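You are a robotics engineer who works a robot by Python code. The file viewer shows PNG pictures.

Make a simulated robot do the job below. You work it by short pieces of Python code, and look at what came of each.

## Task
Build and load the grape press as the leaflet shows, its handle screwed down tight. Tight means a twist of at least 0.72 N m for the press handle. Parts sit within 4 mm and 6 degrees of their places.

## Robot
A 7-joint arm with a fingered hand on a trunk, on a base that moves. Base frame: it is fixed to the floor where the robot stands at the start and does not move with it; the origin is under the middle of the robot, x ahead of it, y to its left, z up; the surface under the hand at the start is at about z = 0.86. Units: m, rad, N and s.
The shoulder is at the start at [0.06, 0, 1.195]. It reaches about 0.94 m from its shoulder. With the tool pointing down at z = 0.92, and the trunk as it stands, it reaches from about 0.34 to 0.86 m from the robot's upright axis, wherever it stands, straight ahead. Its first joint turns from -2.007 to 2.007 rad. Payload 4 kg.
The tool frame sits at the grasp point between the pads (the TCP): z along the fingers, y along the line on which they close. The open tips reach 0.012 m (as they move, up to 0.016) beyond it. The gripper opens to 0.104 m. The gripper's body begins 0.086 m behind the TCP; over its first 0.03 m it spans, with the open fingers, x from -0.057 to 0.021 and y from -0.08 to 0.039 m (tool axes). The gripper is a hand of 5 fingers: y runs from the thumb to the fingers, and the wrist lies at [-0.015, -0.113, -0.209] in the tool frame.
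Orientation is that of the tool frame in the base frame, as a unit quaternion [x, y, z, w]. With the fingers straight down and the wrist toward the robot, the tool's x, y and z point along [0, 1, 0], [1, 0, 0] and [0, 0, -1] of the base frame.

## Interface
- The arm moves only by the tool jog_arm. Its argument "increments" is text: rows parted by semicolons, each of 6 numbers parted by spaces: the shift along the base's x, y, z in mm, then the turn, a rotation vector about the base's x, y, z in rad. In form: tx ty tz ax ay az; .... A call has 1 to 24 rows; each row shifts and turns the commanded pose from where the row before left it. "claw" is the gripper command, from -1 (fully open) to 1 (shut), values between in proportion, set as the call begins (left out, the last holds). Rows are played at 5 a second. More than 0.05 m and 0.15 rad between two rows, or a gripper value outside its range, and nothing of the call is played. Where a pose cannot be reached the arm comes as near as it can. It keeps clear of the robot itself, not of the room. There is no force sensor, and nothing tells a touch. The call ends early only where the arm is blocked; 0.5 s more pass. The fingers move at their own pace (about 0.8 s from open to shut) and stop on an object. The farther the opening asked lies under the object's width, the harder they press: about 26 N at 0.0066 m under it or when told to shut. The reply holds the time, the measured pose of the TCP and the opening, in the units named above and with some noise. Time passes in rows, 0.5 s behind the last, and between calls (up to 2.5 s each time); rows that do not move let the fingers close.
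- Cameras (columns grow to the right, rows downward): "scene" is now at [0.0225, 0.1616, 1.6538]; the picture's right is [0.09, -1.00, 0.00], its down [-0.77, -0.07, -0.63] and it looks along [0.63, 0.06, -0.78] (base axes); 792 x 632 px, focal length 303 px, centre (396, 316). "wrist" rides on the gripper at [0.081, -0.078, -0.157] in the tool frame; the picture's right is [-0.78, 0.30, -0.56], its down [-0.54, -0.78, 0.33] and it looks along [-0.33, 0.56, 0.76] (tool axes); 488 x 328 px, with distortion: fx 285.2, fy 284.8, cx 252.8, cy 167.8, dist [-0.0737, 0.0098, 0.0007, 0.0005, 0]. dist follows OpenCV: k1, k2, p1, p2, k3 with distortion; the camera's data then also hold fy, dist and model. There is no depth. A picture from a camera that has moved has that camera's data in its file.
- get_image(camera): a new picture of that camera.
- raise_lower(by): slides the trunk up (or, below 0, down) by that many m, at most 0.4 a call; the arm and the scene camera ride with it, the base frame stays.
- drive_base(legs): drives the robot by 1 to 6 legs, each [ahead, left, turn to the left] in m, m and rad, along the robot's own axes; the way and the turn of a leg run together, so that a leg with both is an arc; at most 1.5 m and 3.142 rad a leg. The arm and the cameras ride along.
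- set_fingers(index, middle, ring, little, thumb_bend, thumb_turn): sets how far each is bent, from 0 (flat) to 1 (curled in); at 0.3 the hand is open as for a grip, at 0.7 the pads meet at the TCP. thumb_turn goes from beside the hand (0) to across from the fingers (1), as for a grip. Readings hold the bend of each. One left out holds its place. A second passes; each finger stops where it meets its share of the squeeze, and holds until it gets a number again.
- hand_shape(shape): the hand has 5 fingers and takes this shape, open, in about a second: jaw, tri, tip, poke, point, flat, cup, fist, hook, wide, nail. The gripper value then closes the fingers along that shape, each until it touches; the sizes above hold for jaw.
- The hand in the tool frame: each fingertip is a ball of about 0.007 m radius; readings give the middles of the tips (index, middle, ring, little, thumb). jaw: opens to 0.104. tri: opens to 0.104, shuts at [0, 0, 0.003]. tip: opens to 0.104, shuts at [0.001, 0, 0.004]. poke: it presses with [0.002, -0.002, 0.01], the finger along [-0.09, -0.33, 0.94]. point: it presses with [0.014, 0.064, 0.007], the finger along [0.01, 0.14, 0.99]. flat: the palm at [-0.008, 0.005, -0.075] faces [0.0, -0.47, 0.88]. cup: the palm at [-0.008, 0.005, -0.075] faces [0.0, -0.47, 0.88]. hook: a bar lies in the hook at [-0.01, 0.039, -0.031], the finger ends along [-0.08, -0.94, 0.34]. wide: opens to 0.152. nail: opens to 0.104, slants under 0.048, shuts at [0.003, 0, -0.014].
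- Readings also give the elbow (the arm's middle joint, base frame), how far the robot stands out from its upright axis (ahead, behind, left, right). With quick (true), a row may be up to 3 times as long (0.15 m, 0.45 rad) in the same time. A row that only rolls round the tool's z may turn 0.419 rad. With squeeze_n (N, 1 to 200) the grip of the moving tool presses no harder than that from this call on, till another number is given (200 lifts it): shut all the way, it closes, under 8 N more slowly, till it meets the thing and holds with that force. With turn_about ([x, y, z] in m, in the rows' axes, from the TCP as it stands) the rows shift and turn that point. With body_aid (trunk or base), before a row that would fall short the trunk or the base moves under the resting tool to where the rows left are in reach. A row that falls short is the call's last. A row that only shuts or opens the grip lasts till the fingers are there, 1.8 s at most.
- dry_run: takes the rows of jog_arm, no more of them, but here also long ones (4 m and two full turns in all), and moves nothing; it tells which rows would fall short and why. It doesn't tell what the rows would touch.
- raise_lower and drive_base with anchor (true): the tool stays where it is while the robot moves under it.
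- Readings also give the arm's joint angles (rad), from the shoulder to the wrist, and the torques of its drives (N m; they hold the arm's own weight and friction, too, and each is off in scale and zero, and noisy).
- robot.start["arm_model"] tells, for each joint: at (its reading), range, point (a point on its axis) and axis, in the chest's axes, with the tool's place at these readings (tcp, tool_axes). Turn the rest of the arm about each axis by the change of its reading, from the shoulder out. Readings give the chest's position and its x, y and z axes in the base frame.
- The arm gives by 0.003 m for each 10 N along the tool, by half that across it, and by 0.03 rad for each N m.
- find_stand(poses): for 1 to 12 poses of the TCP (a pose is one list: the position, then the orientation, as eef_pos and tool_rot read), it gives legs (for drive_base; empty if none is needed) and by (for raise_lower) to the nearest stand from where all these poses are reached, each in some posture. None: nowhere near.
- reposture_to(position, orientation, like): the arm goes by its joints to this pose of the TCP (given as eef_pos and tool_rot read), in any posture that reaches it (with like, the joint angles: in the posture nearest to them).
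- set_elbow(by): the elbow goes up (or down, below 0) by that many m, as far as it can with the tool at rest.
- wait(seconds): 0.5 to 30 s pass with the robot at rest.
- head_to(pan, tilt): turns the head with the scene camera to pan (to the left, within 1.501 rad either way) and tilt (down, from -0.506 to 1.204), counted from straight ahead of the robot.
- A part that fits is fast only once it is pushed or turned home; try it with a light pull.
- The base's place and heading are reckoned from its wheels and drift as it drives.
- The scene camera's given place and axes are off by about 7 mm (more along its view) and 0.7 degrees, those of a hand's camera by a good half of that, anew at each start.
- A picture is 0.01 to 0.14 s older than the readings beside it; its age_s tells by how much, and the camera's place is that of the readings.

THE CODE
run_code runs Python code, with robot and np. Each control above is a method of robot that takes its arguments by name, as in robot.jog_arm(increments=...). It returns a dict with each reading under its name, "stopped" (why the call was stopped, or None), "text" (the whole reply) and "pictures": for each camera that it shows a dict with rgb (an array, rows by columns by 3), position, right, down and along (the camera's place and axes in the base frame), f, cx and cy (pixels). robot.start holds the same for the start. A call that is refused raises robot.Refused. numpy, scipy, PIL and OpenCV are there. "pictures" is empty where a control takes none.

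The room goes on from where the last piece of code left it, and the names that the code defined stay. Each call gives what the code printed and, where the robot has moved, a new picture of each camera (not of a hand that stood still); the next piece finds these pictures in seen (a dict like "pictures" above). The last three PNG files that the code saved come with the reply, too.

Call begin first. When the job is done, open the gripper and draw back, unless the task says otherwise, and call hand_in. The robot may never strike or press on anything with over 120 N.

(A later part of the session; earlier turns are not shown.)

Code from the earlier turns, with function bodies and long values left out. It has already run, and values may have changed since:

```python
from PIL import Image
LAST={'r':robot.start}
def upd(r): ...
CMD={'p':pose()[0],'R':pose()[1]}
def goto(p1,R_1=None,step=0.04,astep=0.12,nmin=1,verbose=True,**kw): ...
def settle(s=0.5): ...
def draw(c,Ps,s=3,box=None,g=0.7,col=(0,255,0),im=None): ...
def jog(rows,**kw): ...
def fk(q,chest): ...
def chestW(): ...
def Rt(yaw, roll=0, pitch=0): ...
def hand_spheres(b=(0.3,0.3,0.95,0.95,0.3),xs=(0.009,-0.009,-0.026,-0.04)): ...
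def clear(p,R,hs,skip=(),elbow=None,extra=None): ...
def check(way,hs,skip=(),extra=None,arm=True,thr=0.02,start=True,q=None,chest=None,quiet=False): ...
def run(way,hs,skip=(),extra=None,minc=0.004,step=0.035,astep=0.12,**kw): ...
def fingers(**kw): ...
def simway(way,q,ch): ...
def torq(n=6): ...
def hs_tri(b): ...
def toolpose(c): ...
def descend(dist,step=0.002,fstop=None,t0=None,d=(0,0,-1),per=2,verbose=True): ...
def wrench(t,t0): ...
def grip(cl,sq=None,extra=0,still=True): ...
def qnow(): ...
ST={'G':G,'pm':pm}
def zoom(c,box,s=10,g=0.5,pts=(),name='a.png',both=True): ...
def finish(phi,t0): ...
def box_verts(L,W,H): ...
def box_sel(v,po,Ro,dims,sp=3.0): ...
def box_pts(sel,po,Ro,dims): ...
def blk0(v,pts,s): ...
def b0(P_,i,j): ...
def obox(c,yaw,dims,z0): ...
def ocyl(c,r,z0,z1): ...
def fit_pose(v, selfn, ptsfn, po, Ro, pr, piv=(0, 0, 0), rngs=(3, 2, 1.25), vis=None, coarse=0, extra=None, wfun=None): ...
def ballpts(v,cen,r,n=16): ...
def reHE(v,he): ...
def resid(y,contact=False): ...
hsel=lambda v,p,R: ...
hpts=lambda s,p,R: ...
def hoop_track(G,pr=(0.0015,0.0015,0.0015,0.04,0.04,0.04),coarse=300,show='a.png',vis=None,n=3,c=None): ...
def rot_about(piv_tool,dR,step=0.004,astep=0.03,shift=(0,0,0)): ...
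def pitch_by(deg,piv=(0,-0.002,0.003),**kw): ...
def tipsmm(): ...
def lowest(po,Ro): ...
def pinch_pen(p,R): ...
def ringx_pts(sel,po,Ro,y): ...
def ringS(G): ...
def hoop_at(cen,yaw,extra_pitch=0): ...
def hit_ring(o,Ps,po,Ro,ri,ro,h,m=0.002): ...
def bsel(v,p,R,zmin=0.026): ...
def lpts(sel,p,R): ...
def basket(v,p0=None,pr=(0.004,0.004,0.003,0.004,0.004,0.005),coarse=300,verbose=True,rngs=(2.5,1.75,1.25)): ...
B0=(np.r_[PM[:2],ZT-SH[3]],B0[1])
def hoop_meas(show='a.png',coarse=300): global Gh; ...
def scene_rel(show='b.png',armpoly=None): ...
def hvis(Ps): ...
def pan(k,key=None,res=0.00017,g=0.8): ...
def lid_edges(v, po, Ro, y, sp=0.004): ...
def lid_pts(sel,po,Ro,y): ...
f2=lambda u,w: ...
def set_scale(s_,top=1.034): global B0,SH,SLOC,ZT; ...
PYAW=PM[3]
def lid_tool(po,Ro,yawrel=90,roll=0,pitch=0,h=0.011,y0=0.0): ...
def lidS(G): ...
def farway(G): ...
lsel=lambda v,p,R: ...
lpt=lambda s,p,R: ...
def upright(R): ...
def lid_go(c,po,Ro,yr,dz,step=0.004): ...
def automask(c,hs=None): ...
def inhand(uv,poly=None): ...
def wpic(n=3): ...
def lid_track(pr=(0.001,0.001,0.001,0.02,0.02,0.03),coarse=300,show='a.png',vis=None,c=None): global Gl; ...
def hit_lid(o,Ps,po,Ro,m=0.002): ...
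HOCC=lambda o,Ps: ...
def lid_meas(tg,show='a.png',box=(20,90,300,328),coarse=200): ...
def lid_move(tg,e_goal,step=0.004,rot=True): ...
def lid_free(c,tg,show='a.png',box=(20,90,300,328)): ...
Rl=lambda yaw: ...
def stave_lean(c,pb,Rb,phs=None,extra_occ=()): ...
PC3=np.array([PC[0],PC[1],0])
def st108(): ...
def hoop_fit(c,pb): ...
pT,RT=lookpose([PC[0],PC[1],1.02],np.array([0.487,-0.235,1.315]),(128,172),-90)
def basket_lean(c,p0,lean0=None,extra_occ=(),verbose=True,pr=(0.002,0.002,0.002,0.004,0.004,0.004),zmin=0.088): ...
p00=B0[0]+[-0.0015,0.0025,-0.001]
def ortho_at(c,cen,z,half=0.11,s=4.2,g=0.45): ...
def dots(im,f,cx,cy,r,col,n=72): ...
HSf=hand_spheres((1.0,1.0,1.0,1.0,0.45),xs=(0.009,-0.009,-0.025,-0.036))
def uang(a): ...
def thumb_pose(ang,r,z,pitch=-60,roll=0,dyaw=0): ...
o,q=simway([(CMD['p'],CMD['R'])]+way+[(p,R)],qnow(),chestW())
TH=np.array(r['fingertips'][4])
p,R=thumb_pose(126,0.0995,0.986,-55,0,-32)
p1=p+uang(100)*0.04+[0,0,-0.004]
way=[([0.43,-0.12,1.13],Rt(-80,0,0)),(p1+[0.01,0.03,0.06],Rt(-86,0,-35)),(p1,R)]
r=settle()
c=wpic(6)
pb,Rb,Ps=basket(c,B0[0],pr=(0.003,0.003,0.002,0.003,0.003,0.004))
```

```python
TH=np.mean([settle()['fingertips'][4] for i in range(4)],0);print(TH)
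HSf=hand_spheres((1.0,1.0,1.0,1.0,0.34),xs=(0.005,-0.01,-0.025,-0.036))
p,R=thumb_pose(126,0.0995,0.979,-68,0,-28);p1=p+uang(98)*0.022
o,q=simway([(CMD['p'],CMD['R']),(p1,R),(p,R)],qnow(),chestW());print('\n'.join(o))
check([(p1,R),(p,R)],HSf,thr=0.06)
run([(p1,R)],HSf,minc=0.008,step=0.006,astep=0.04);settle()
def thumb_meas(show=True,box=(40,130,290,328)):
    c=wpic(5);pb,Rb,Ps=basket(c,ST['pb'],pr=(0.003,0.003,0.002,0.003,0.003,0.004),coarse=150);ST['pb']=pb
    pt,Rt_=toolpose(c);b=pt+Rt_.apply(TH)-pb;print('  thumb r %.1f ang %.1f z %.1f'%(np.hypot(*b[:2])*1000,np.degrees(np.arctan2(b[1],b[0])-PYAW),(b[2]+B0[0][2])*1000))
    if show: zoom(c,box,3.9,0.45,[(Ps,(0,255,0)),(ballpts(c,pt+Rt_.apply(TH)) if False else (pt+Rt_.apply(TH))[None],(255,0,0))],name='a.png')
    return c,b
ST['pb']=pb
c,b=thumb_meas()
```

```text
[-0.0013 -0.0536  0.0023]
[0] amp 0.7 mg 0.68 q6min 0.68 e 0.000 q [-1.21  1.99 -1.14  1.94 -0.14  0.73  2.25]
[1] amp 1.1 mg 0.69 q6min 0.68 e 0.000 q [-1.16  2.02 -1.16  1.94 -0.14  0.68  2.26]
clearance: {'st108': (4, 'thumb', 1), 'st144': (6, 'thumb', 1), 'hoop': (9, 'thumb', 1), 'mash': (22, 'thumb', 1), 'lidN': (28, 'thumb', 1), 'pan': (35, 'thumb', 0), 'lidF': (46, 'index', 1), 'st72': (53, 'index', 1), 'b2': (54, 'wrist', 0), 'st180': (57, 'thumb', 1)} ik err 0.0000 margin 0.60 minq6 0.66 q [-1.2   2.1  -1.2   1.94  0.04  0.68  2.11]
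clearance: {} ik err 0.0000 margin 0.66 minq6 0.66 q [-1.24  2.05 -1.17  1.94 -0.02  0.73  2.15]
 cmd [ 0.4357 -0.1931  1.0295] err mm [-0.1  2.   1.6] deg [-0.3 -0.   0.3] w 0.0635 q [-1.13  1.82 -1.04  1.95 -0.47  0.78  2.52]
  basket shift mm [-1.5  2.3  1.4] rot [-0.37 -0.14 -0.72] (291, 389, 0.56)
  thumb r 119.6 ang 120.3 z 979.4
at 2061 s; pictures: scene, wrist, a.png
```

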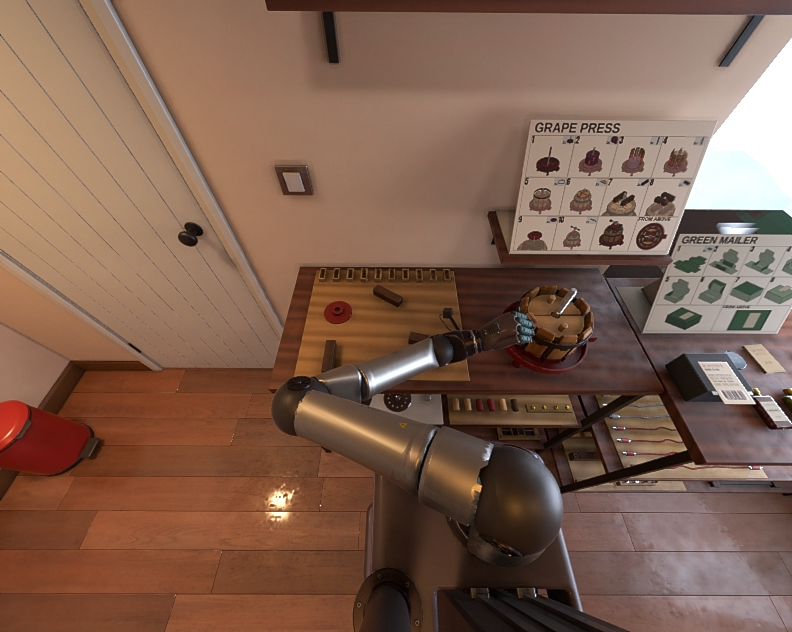

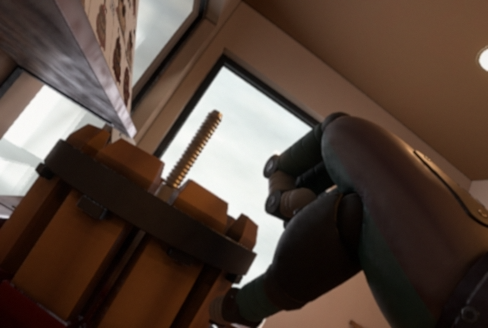

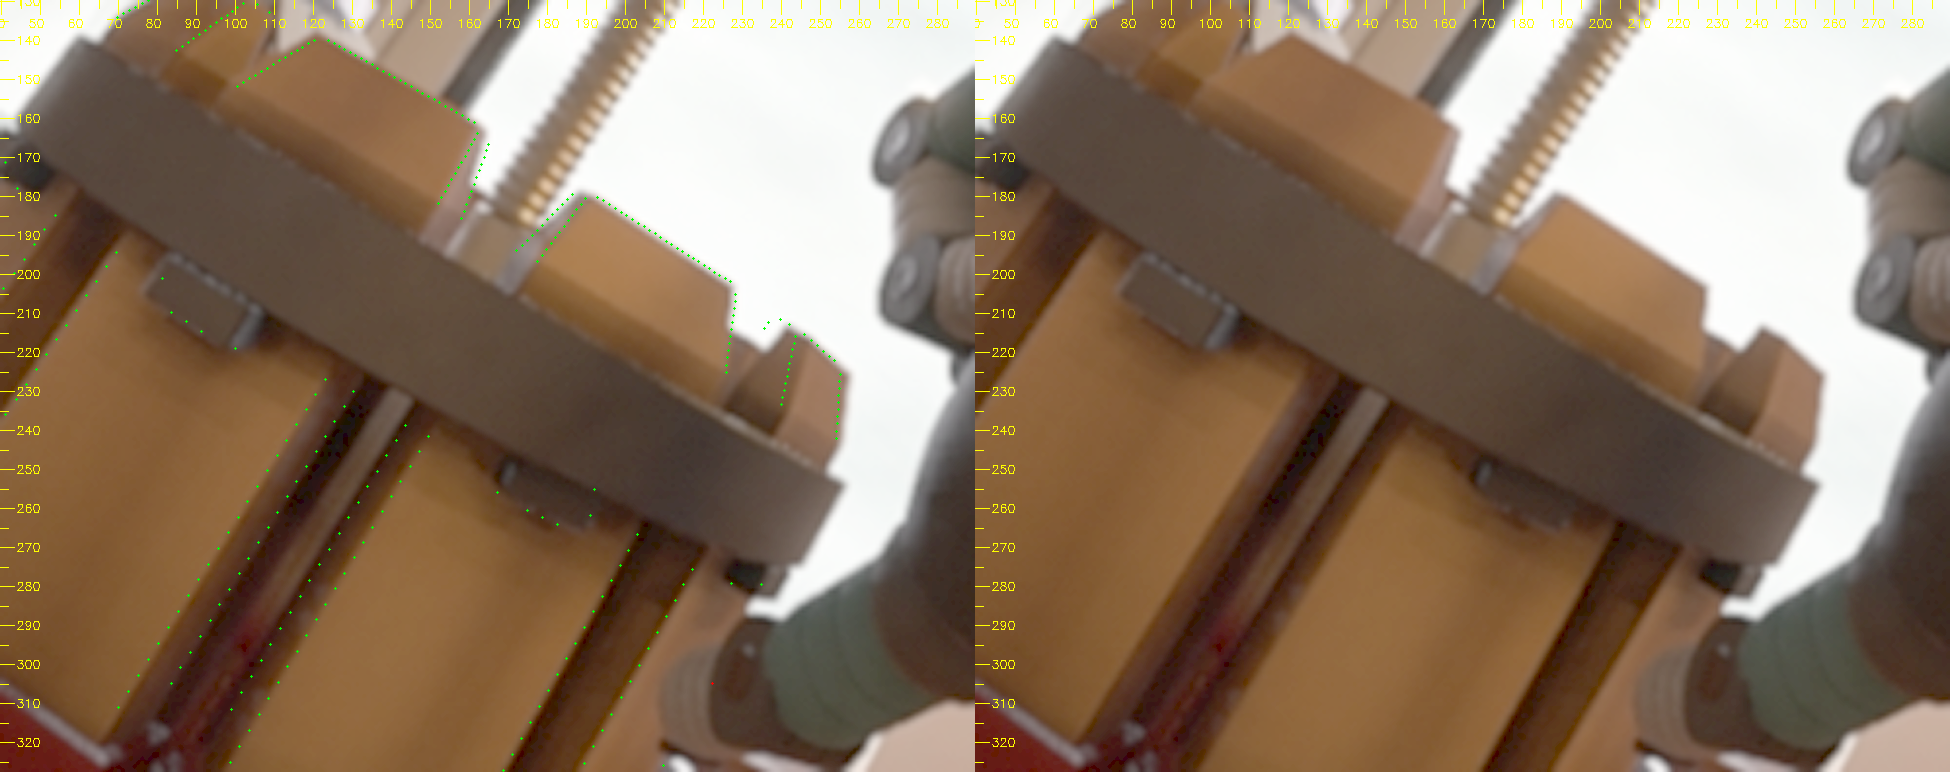

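```python
def thumb_to(b,ang,r,z,step=0.003):
    goal=uang(ang)*r+[0,0,z-B0[0][2]];goto(CMD['p']+goal-b,step=step,verbose=False);settle()
thumb_to(b,126,0.0975,0.979)
c,b=thumb_meas(False)
thumb_to(b,126,0.0975,0.982)
c,b=thumb_meas(False);c0=c
t0=torq(3)
for i in range(4):
    jog([[0,0,1,0,0,0]]*2);print(i,np.round(wrench(torq(2),t0),2))
c,b=thumb_meas()
```

```text
basket shift mm [-0.8  0.4  1.6] rot [-0.4  -0.07 -0.4 ] (308, 429, 0.6)
  thumb r 97.6 ang 125.9 z 979.1
  basket shift mm [-1.1  1.3  2.5] rot [-0.36 -0.03 -0.43] (309, 431, 0.61)
  thumb r 97.5 ang 125.9 z 981.8
0 [ 0.01  0.17 -0.11]
1 [ 0.21 -0.51 -0.33]
2 [-0.41  0.69 -0.12]
3 [-0.48 -0.36 -1.39]
  basket shift mm [0.8 1.2 1.8] rot [-0.15 -0.23  0.23] (252, 446, 0.48)
  thumb r 97.0 ang 126.4 z 989.6
at 2075 s; pictures: scene, wrist, a.png
```

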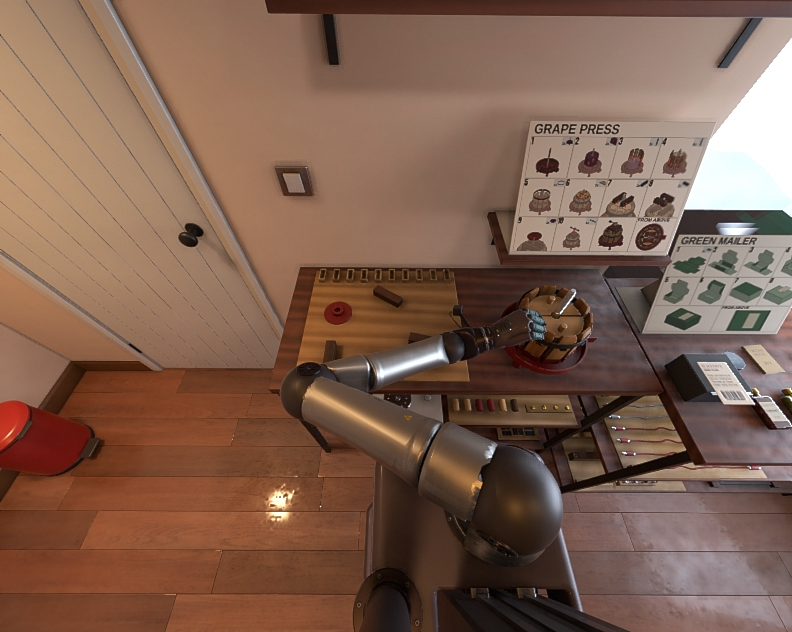

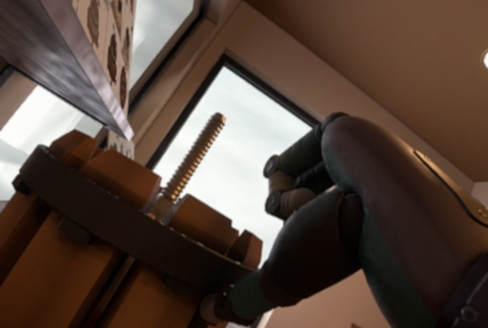

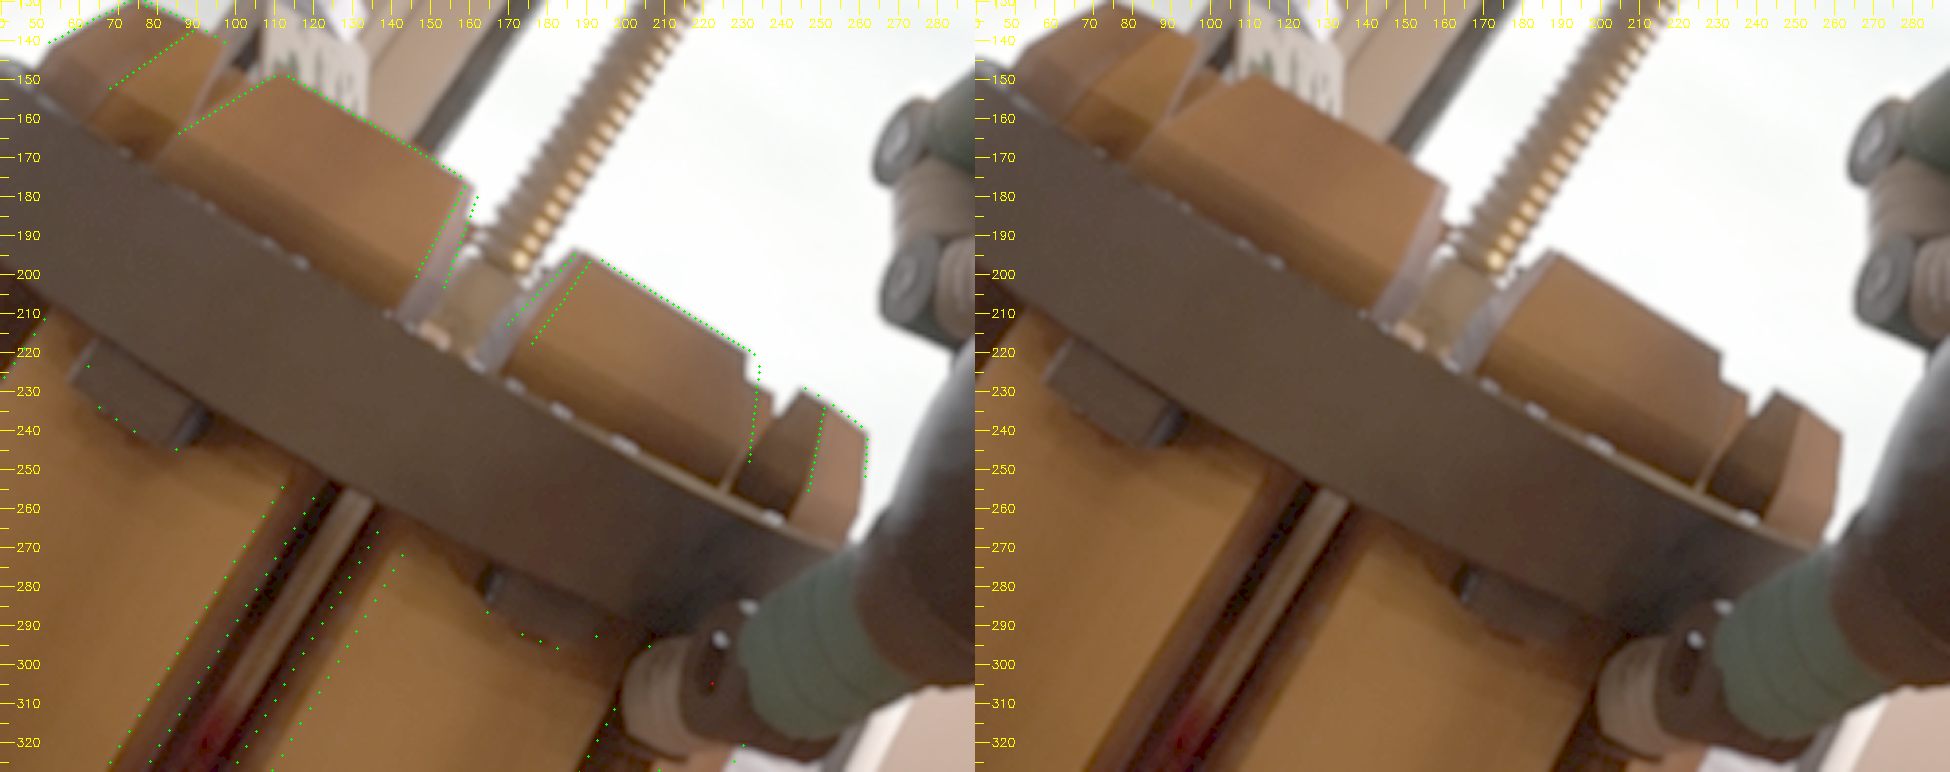

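```python
print(LAST['r']['bend'],np.round(np.mean([settle()['fingertips'][4] for i in range(3)],0)*1000,1))
for i in range(3):
    jog([[0,0,1,0,0,0]]);w=wrench(torq(2),t0);print(i,np.round(w,2),LAST['r']['bend'],np.round(np.array(LAST['r']['fingertips'][4])*1000,1))
    if np.linalg.norm(w)>5: break
c,b=thumb_meas()
```

```text
[1.0, 1.0, 1.0, 1.0, 0.35, 1.0] [  3.4 -57.    2.2]
0 [-0.1  -0.07 -1.04] [1.0, 1.0, 1.0, 1.0, 0.35, 1.0] [  0.3 -57.1   1.3]
1 [-0.53  0.54 -0.95] [1.0, 1.0, 1.0, 1.0, 0.15, 1.0] [  2.9 -56.8   1.2]
2 [-0.56  0.72 -0.71] [1.0, 1.0, 1.0, 1.0, 0.38, 1.0] [  2.3 -52.7  -0.3]
  basket shift mm [ 2.3 -3.2  1.4] rot [-0.03 -0.27  1.26] (261, 459, 0.59)
  thumb r 101.7 ang 126.6 z 993.3
at 2082 s; pictures: scene, wrist, a.png
```

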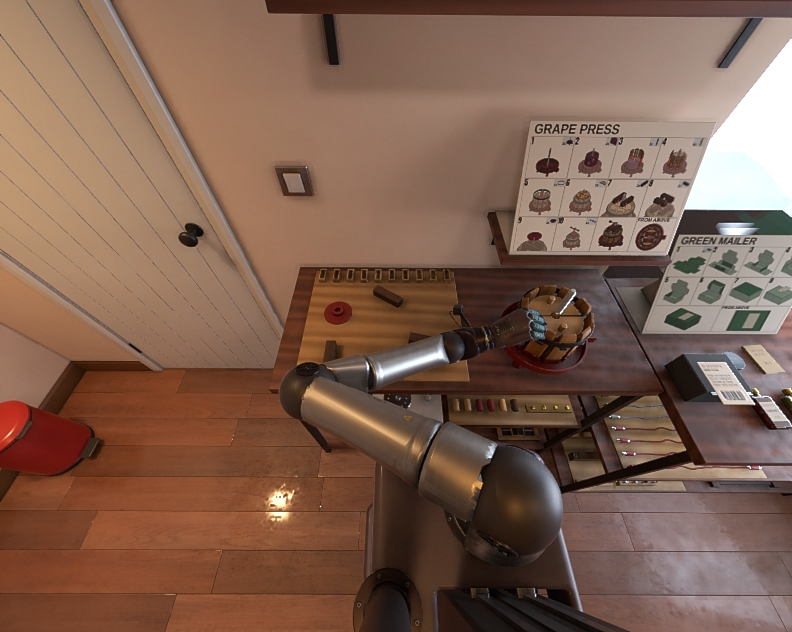

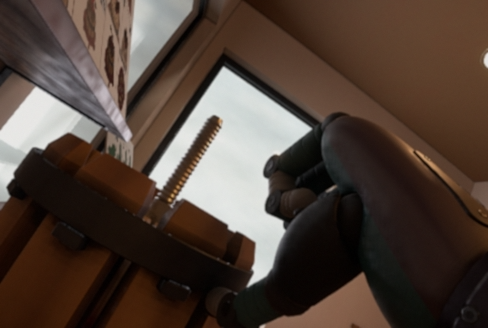

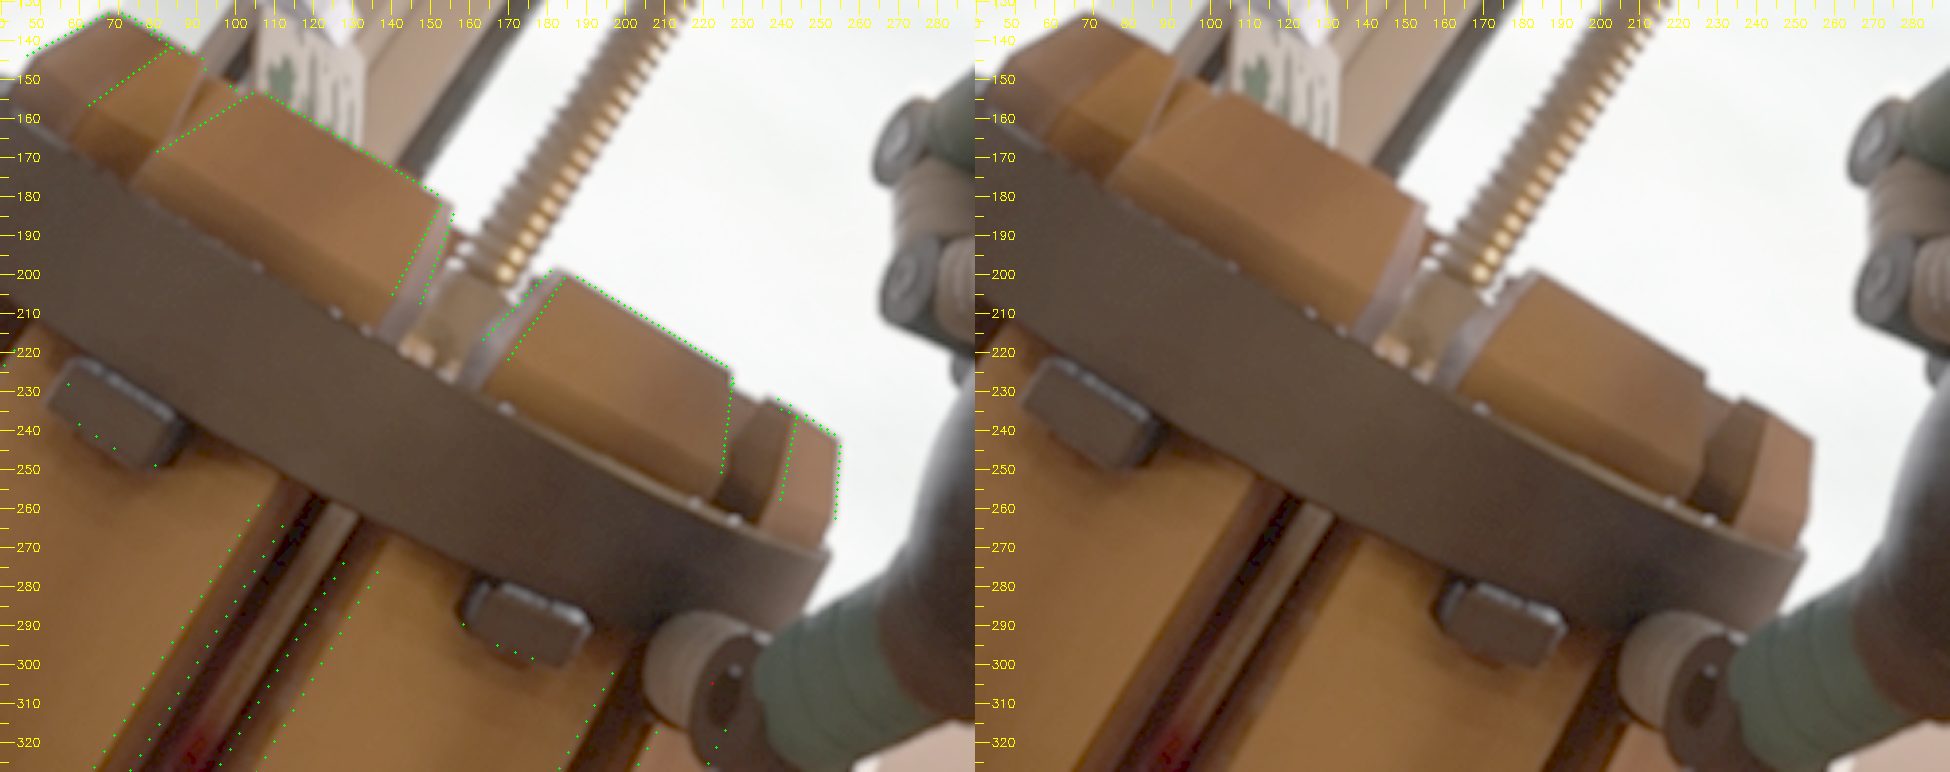

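```python
goto(CMD['p']+uang(105)*0.012+[0,0,-0.006],step=0.003,verbose=False)
goto(CMD['p']+uang(100)*0.035,step=0.008,verbose=False);settle()
c=wpic(5);VS1=c
way=[(CMD['p']+[0.0,0.02,0.06],Rt(-86,0,-35)),([0.43,-0.12,1.13],Rt(-80,0,0)),(pT,RT)]
o,q=simway([(CMD['p'],CMD['R'])]+way,qnow(),chestW());print('\n'.join(o))
run(way[:2],HSf,minc=0.015,step=0.02,astep=0.07)
r=upd(robot.hand_shape(shape='tri'));grip(0.45,200);HS=hs_tri(0.58)
run(way[2:],HS,minc=0.015,step=0.02,astep=0.07);settle()
c=wpic(6);VT4=c
pb,Rb,ln,Ps=basket_lean(c,p00)
Ph=hoop_fit(c,pb)
ims=[]
im,f=ortho_at(c,pb,pb[2]+0.1013);dots(im,f,0,0,0.0902,(0,255,255));dots(im,f,0,0,0.095,(255,255,0));dots(im,f,0,0,0.008,(255,0,0),12);dots(im,f,0,0,0.0693,(255,0,0))
Image.fromarray(im).save('a.png')
zoom(VS1,(0,90,290,328),3.3,0.45,[],name='b.png')
```

```text
[0] amp 0.8 mg 0.47 q6min 0.68 e 0.000 q [-1.08  1.02 -1.14  2.11 -0.59  0.68  2.16]
[1] amp 0.8 mg 0.52 q6min 0.66 e 0.000 q [-0.88  0.35 -1.06  2.08 -0.47  0.74  1.6 ]
[2] amp 1.6 mg 0.58 q6min 0.70 e 0.000 q [-0.11  0.39 -0.84  1.85 -0.02  0.75  0.93]
clearance: {} ik err 0.0000 margin 0.49 minq6 0.58 q [-1.03  0.5  -1.29  2.08 -0.2   0.69  1.37]
 cmd [ 0.43 -0.12  1.13] err mm [-0.4  3.1  2.5] deg [-0.4 -0.3 -0.1] w 0.0575 q [-0.92  0.34 -1.09  2.08 -0.47  0.75  1.6 ]
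grip w 0.0291 [0.59, 0.59, 0.95, 0.96, 0.58, 1.0] [[8.8, 20.6, 3.9], [-8.9, 20.2, 3.6], [-25.3, -6.9, -55.1], [-36.3, -8.1, -62.2], [-0.2, -22.5, 2.3]]
clearance: {} ik err 0.0000 margin 0.58 minq6 0.70 q [-0.15  0.4  -0.89  1.85  0.01  0.76  0.91]
 cmd [ 0.4093 -0.272   1.1409] err mm [-1.  -0.8  2.6] deg [-0.2 -0.1  0.3] w 0.0293 q [-0.12  0.38 -0.86  1.86 -0.02  0.74  0.92]
  basket [-1.2  1.7 -1.9] [-0.7   0.99 -0.11] lean {0: 2.7, 36: 1.8, 72: 1.9, 108: -1.7, 144: -2.1, 180: -2.9, 216: -1.3, 252: -0.1, 288: 2.4, 324: 3.1} 626 716 0.45
hoop - basket [1.4 0.7 0.6] [-0.1 -0.  -0. ] (35, 50, 0.59)
at 2097 s; pictures: scene, wrist, a.png, b.png
```

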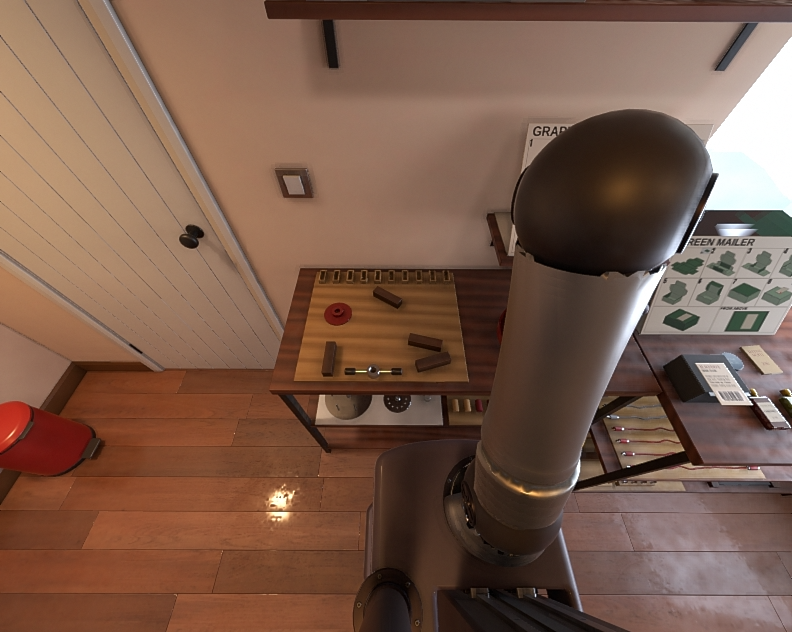

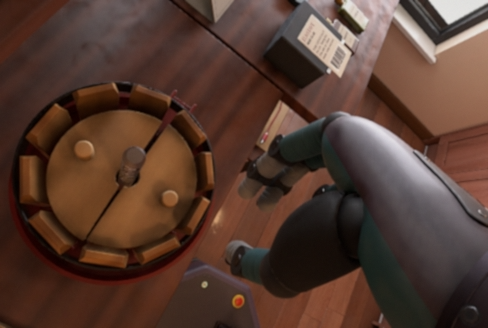

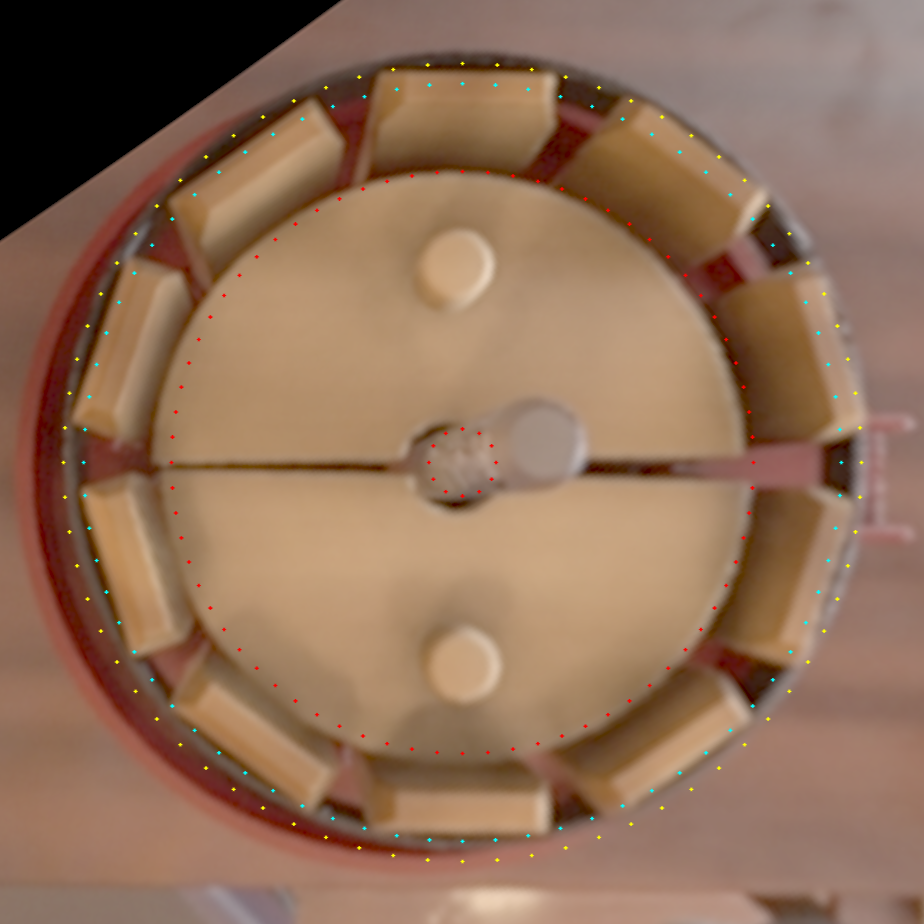

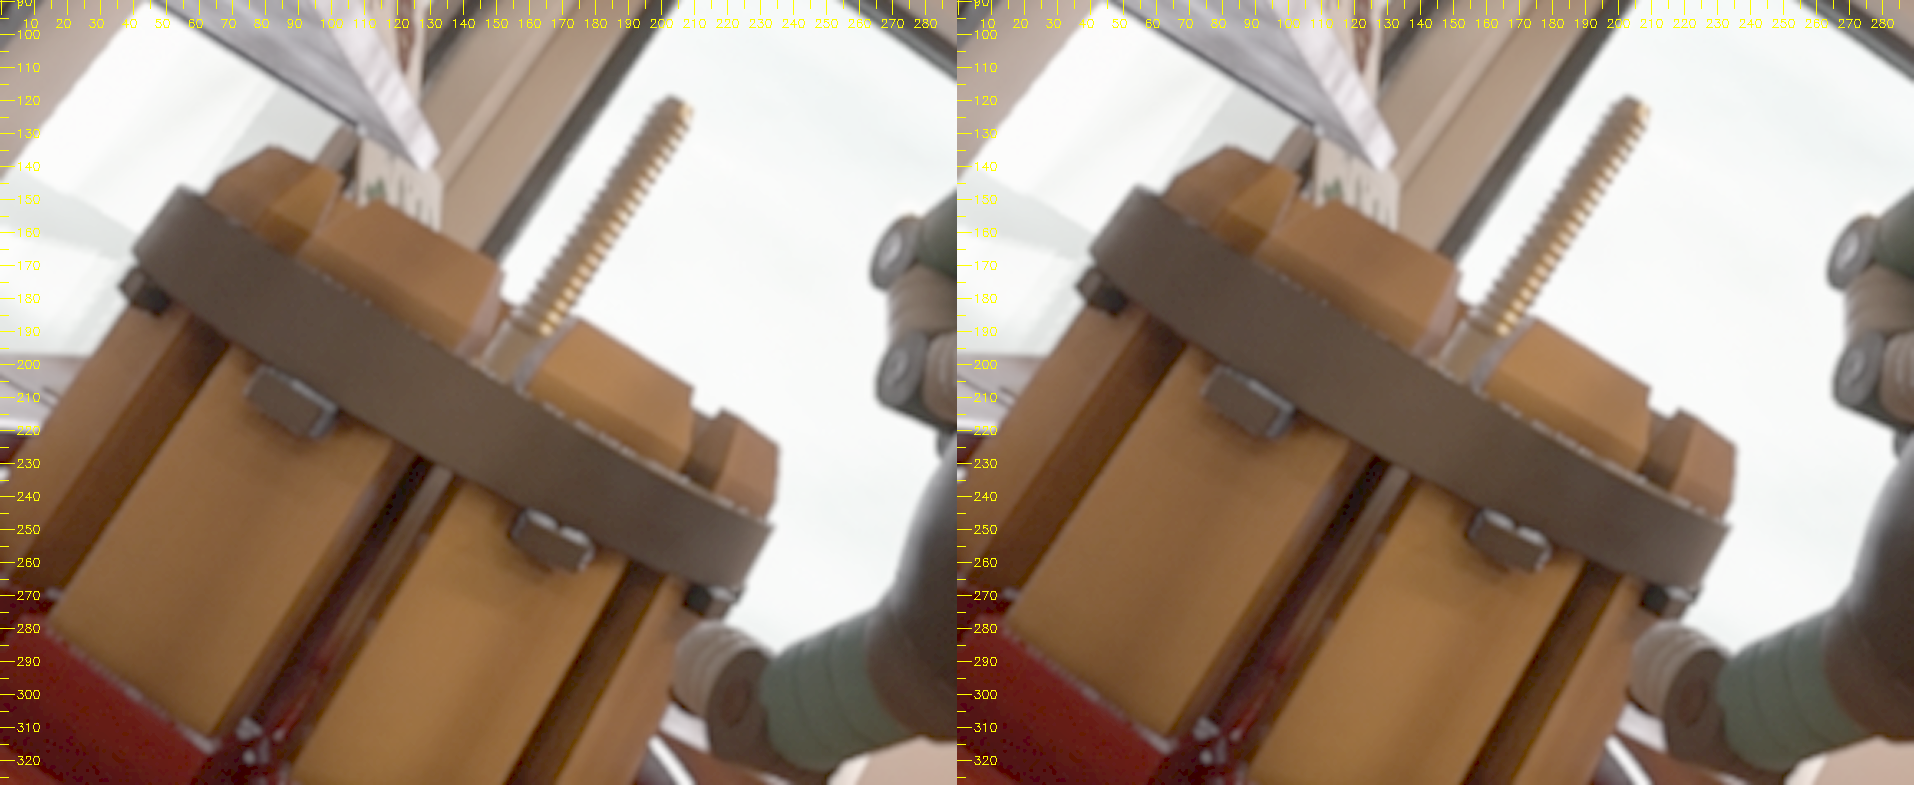

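```python
r=upd(robot.hand_shape(shape='poke'));r=settle(1.5);print(r['bend'],np.round(np.array(r['fingertips'])*1000,1).tolist())
TI=np.mean([settle()['fingertips'][0] for i in range(3)],0);print(TI)
b_=r['bend'];HSp=hand_spheres((b_[0],b_[1],b_[2],b_[3],min(b_[4],1)),xs=(0.002,-0.01,-0.025,-0.036))
Rp=Rt(-90,6,0)
pp=PC3+[-0.062,0.009,1.0275]-Rp.apply(TI)
print({k:(round(v[0]*1000),str(v[1])) for k,v in clear(pp,Rp,HSp).items() if v[0]<0.03})
way=[(pp+[-0.003,0,0.07],Rp),(pp+[0,0,0.025],Rp)]
o,q=simway([(CMD['p'],CMD['R'])]+way+[(pp,Rp)],qnow(),chestW());print('\n'.join(o))
run(way,HSp,minc=0.008,step=0.015,astep=0.06);settle()
c=wpic(5);pb,Rb,ln,Ps=basket_lean(c,p00)
pt,Rt_=toolpose(c);b=pt+Rt_.apply(TI)-pb;print('ball rel',b*1000)
zoom(c,(20,70,300,328),3.5,0.5,[(Ps,(0,255,0)),((pt+Rt_.apply(TI))[None],(255,0,0))],name='a.png')
```

```text
[0.71, 0.93, 0.95, 0.96, 1.0, 1.0] [[2.5, 0.1, 3.4], [-9.5, -4.5, -47.0], [-25.6, -6.9, -55.4], [-36.8, -8.5, -61.4], [6.1, -2.7, -40.9]]
[0.002  0.0001 0.0032]
{'mash': (22, 'thumb'), 'hoop': (24, 'thumb'), 'st144': (12, 'thumb'), 'st180': (5, 'thumb'), 'st216': (13, 'index'), 'lidN': (9, 'thumb'), 'knobN': (3, 'index')}
[0] amp 1.2 mg 0.63 q6min 0.41 e 0.000 q [-0.38  0.56 -1.02  2.02 -0.15  0.41  1.26]
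[1] amp 1.0 mg 0.62 q6min 0.30 e 0.000 q [-0.31  0.67 -0.93  2.03 -0.1   0.3   1.29]
[2] amp 0.9 mg 0.61 q6min 0.24 e 0.000 q [-0.28  0.73 -0.89  2.04 -0.07  0.24  1.31]
clearance: {'st180': (15, 'thumb', 1), 'knobN': (17, 'index', 1)} ik err 0.0000 margin 0.62 minq6 0.30 q [-0.32  0.67 -0.94  2.03 -0.07  0.3   1.27]
 cmd [ 0.4281 -0.2694  1.0555] err mm [-1.3  1.5  1.9] deg [-0.1  0.   0.1] w 0.0 q [-0.32  0.66 -0.94  2.04 -0.1   0.3   1.28]
  basket [-0.5  1.  -0.8] [-0.29  0.7  -0.04] lean {0: 2.4, 36: 0.5, 72: 0.0, 108: -2.3, 144: -3.2, 180: -4.6, 216: -2.2, 252: -0.9, 288: 1.7, 324: 2.5} 747 835 0.43
ball rel [-62.3511   8.8312 143.7451]
at 2104 s; pictures: scene, wrist, a.png
```

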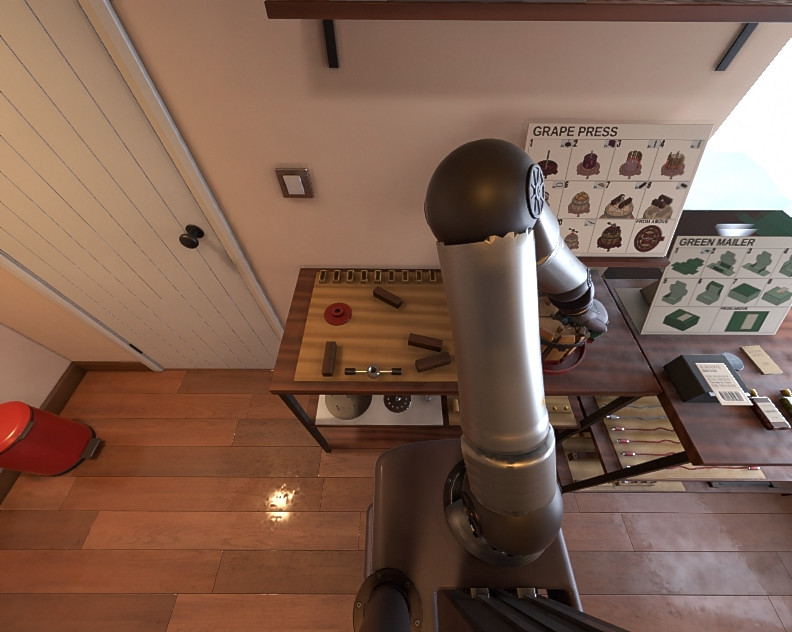

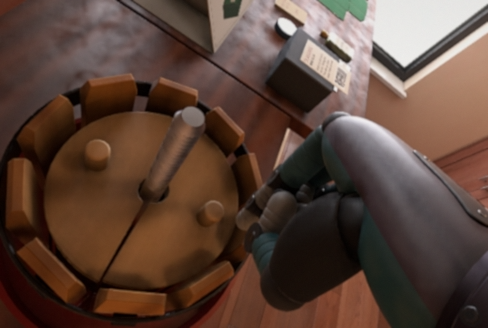

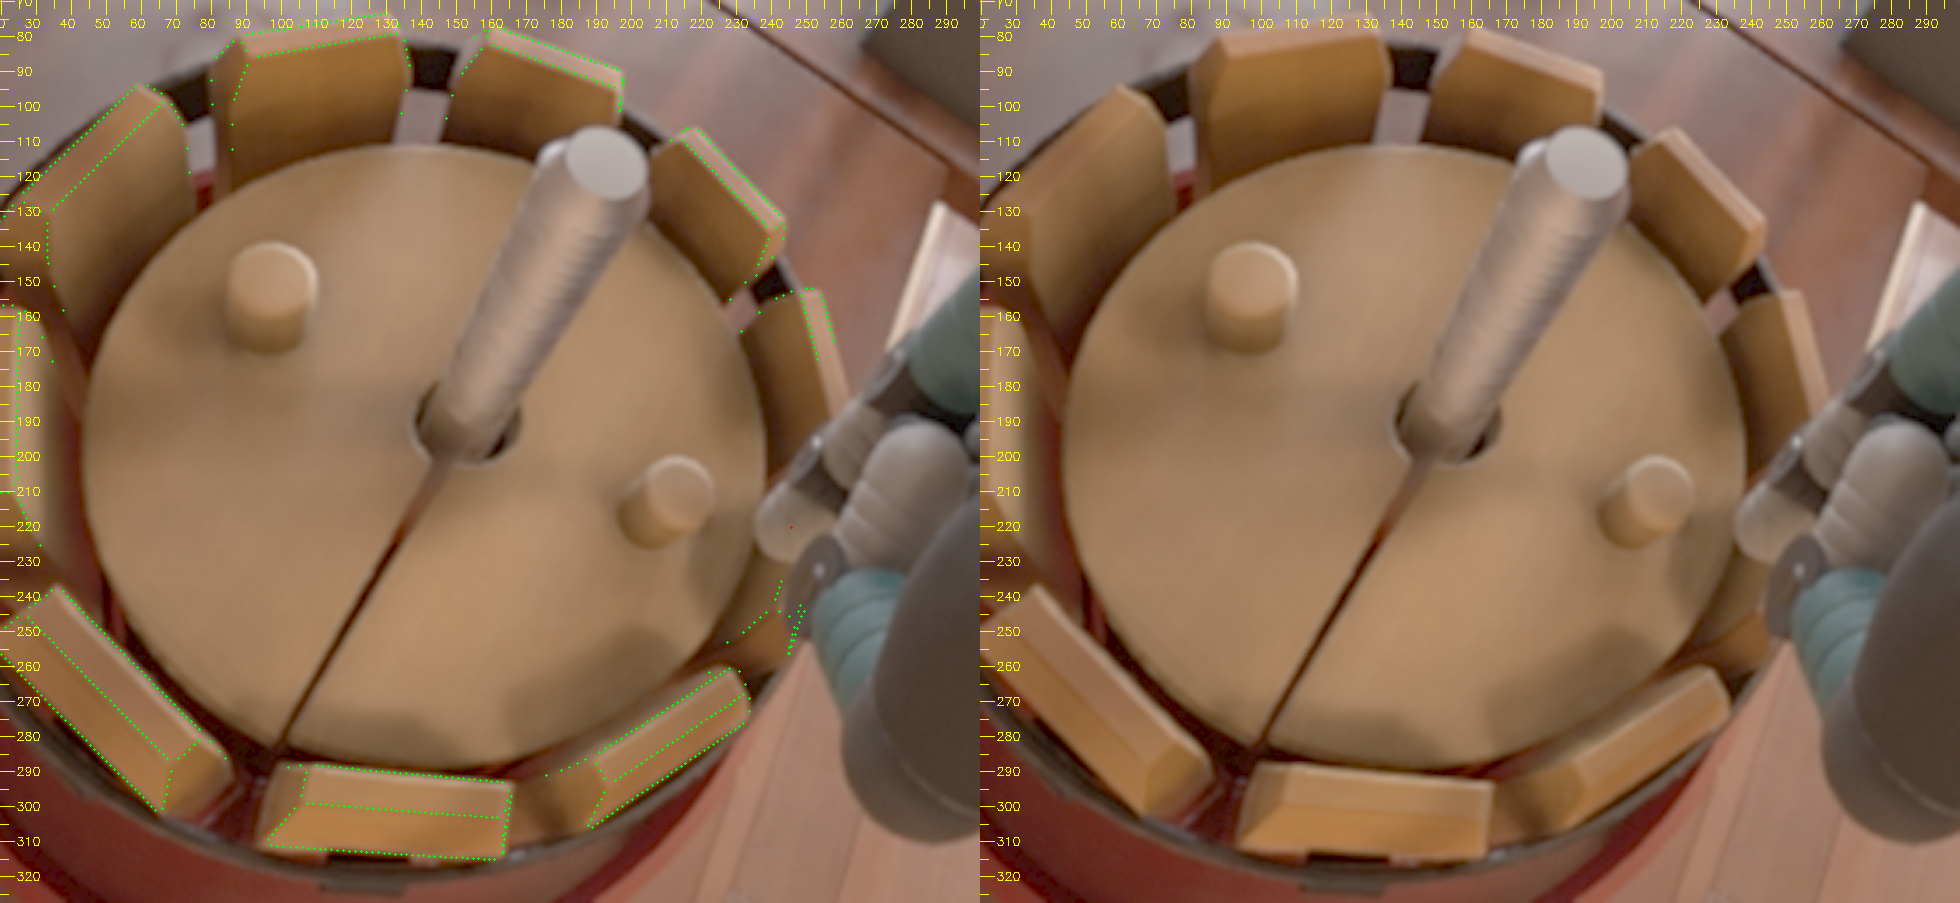

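```python
goto(CMD['p']+[0,0,-0.012],step=0.004,verbose=False);settle()
t0=torq(3)
descend(0.015,0.003,2.5,t0);settle()
c=wpic(4);pb,Rb,ln,Ps=basket_lean(c,p00);pt,Rt_=toolpose(c);b=pt+Rt_.apply(TI)-pb;print('ball rel',b*1000)
t0=torq(3);dx=-0.0698-b[0];n=int(round(-dx/0.001))
for i in range(n):
    jog([[dx/n*1000,0,0,0,0,0]]);w=wrench(torq(1),t0);print(i,np.round(w,1),end='; ')
    if np.linalg.norm(w[:2])>3: break
c=wpic(4);pb,Rb,ln,Ps=basket_lean(c,p00);pt,Rt_=toolpose(c);b=pt+Rt_.apply(TI)-pb;print('ball rel',b*1000)
Ph=hoop_fit(c,pb)
zoom(c,(20,70,300,328),3.5,0.5,[(Ps,(0,255,0)),(Ph,(0,255,255))],name='a.png')
```

```text
descent (mm,F,dz): [(3.0, 0.4, np.float64(2.5)), (6.0, -0.0, np.float64(0.8)), (9.0, 0.6, np.float64(3.0)), (12.0, 0.4, np.float64(3.0)), (15.0, 0.4, np.float64(3.1))]
  basket [ 0.9  1.6 -0. ] [-0.35  0.23 -0.09] lean {0: 1.9, 36: -4.3, 72: -0.0, 108: -2.4, 144: -3.1, 180: None, 216: -2.0, 252: -0.7, 288: 1.5, 324: 2.2} 723 838 0.45
ball rel [-63.0988   9.352  116.9673]
0 [-0.1 -0.5 -0.1]; 1 [ 0.1 -0.2 -0.4]; 2 [ 0.1 -0.5 -0. ]; 3 [ 0.3 -0.7 -0. ]; 4 [-0.  -0.   0.3]; 5 [-0.2 -0.4  0.2]; 6 [-0.   0.2  1.4];   basket [-0.1  0.7  0.3] [-0.38 -0.03 -0.03] lean {0: -1.2, 36: -0.1, 72: -0.4, 108: -0.7, 144: -1.0, 180: None, 216: -0.3, 252: -0.6, 288: -1.1, 324: -1.5} 673 773 0.43
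ball rel [-69.4677   8.7805 117.3733]
hoop - basket [ 1.  -0.5  0.3] [ 0.1 -0.  -0. ] (25, 37, 0.55)
at 2120 s; pictures: scene, wrist, a.png
```

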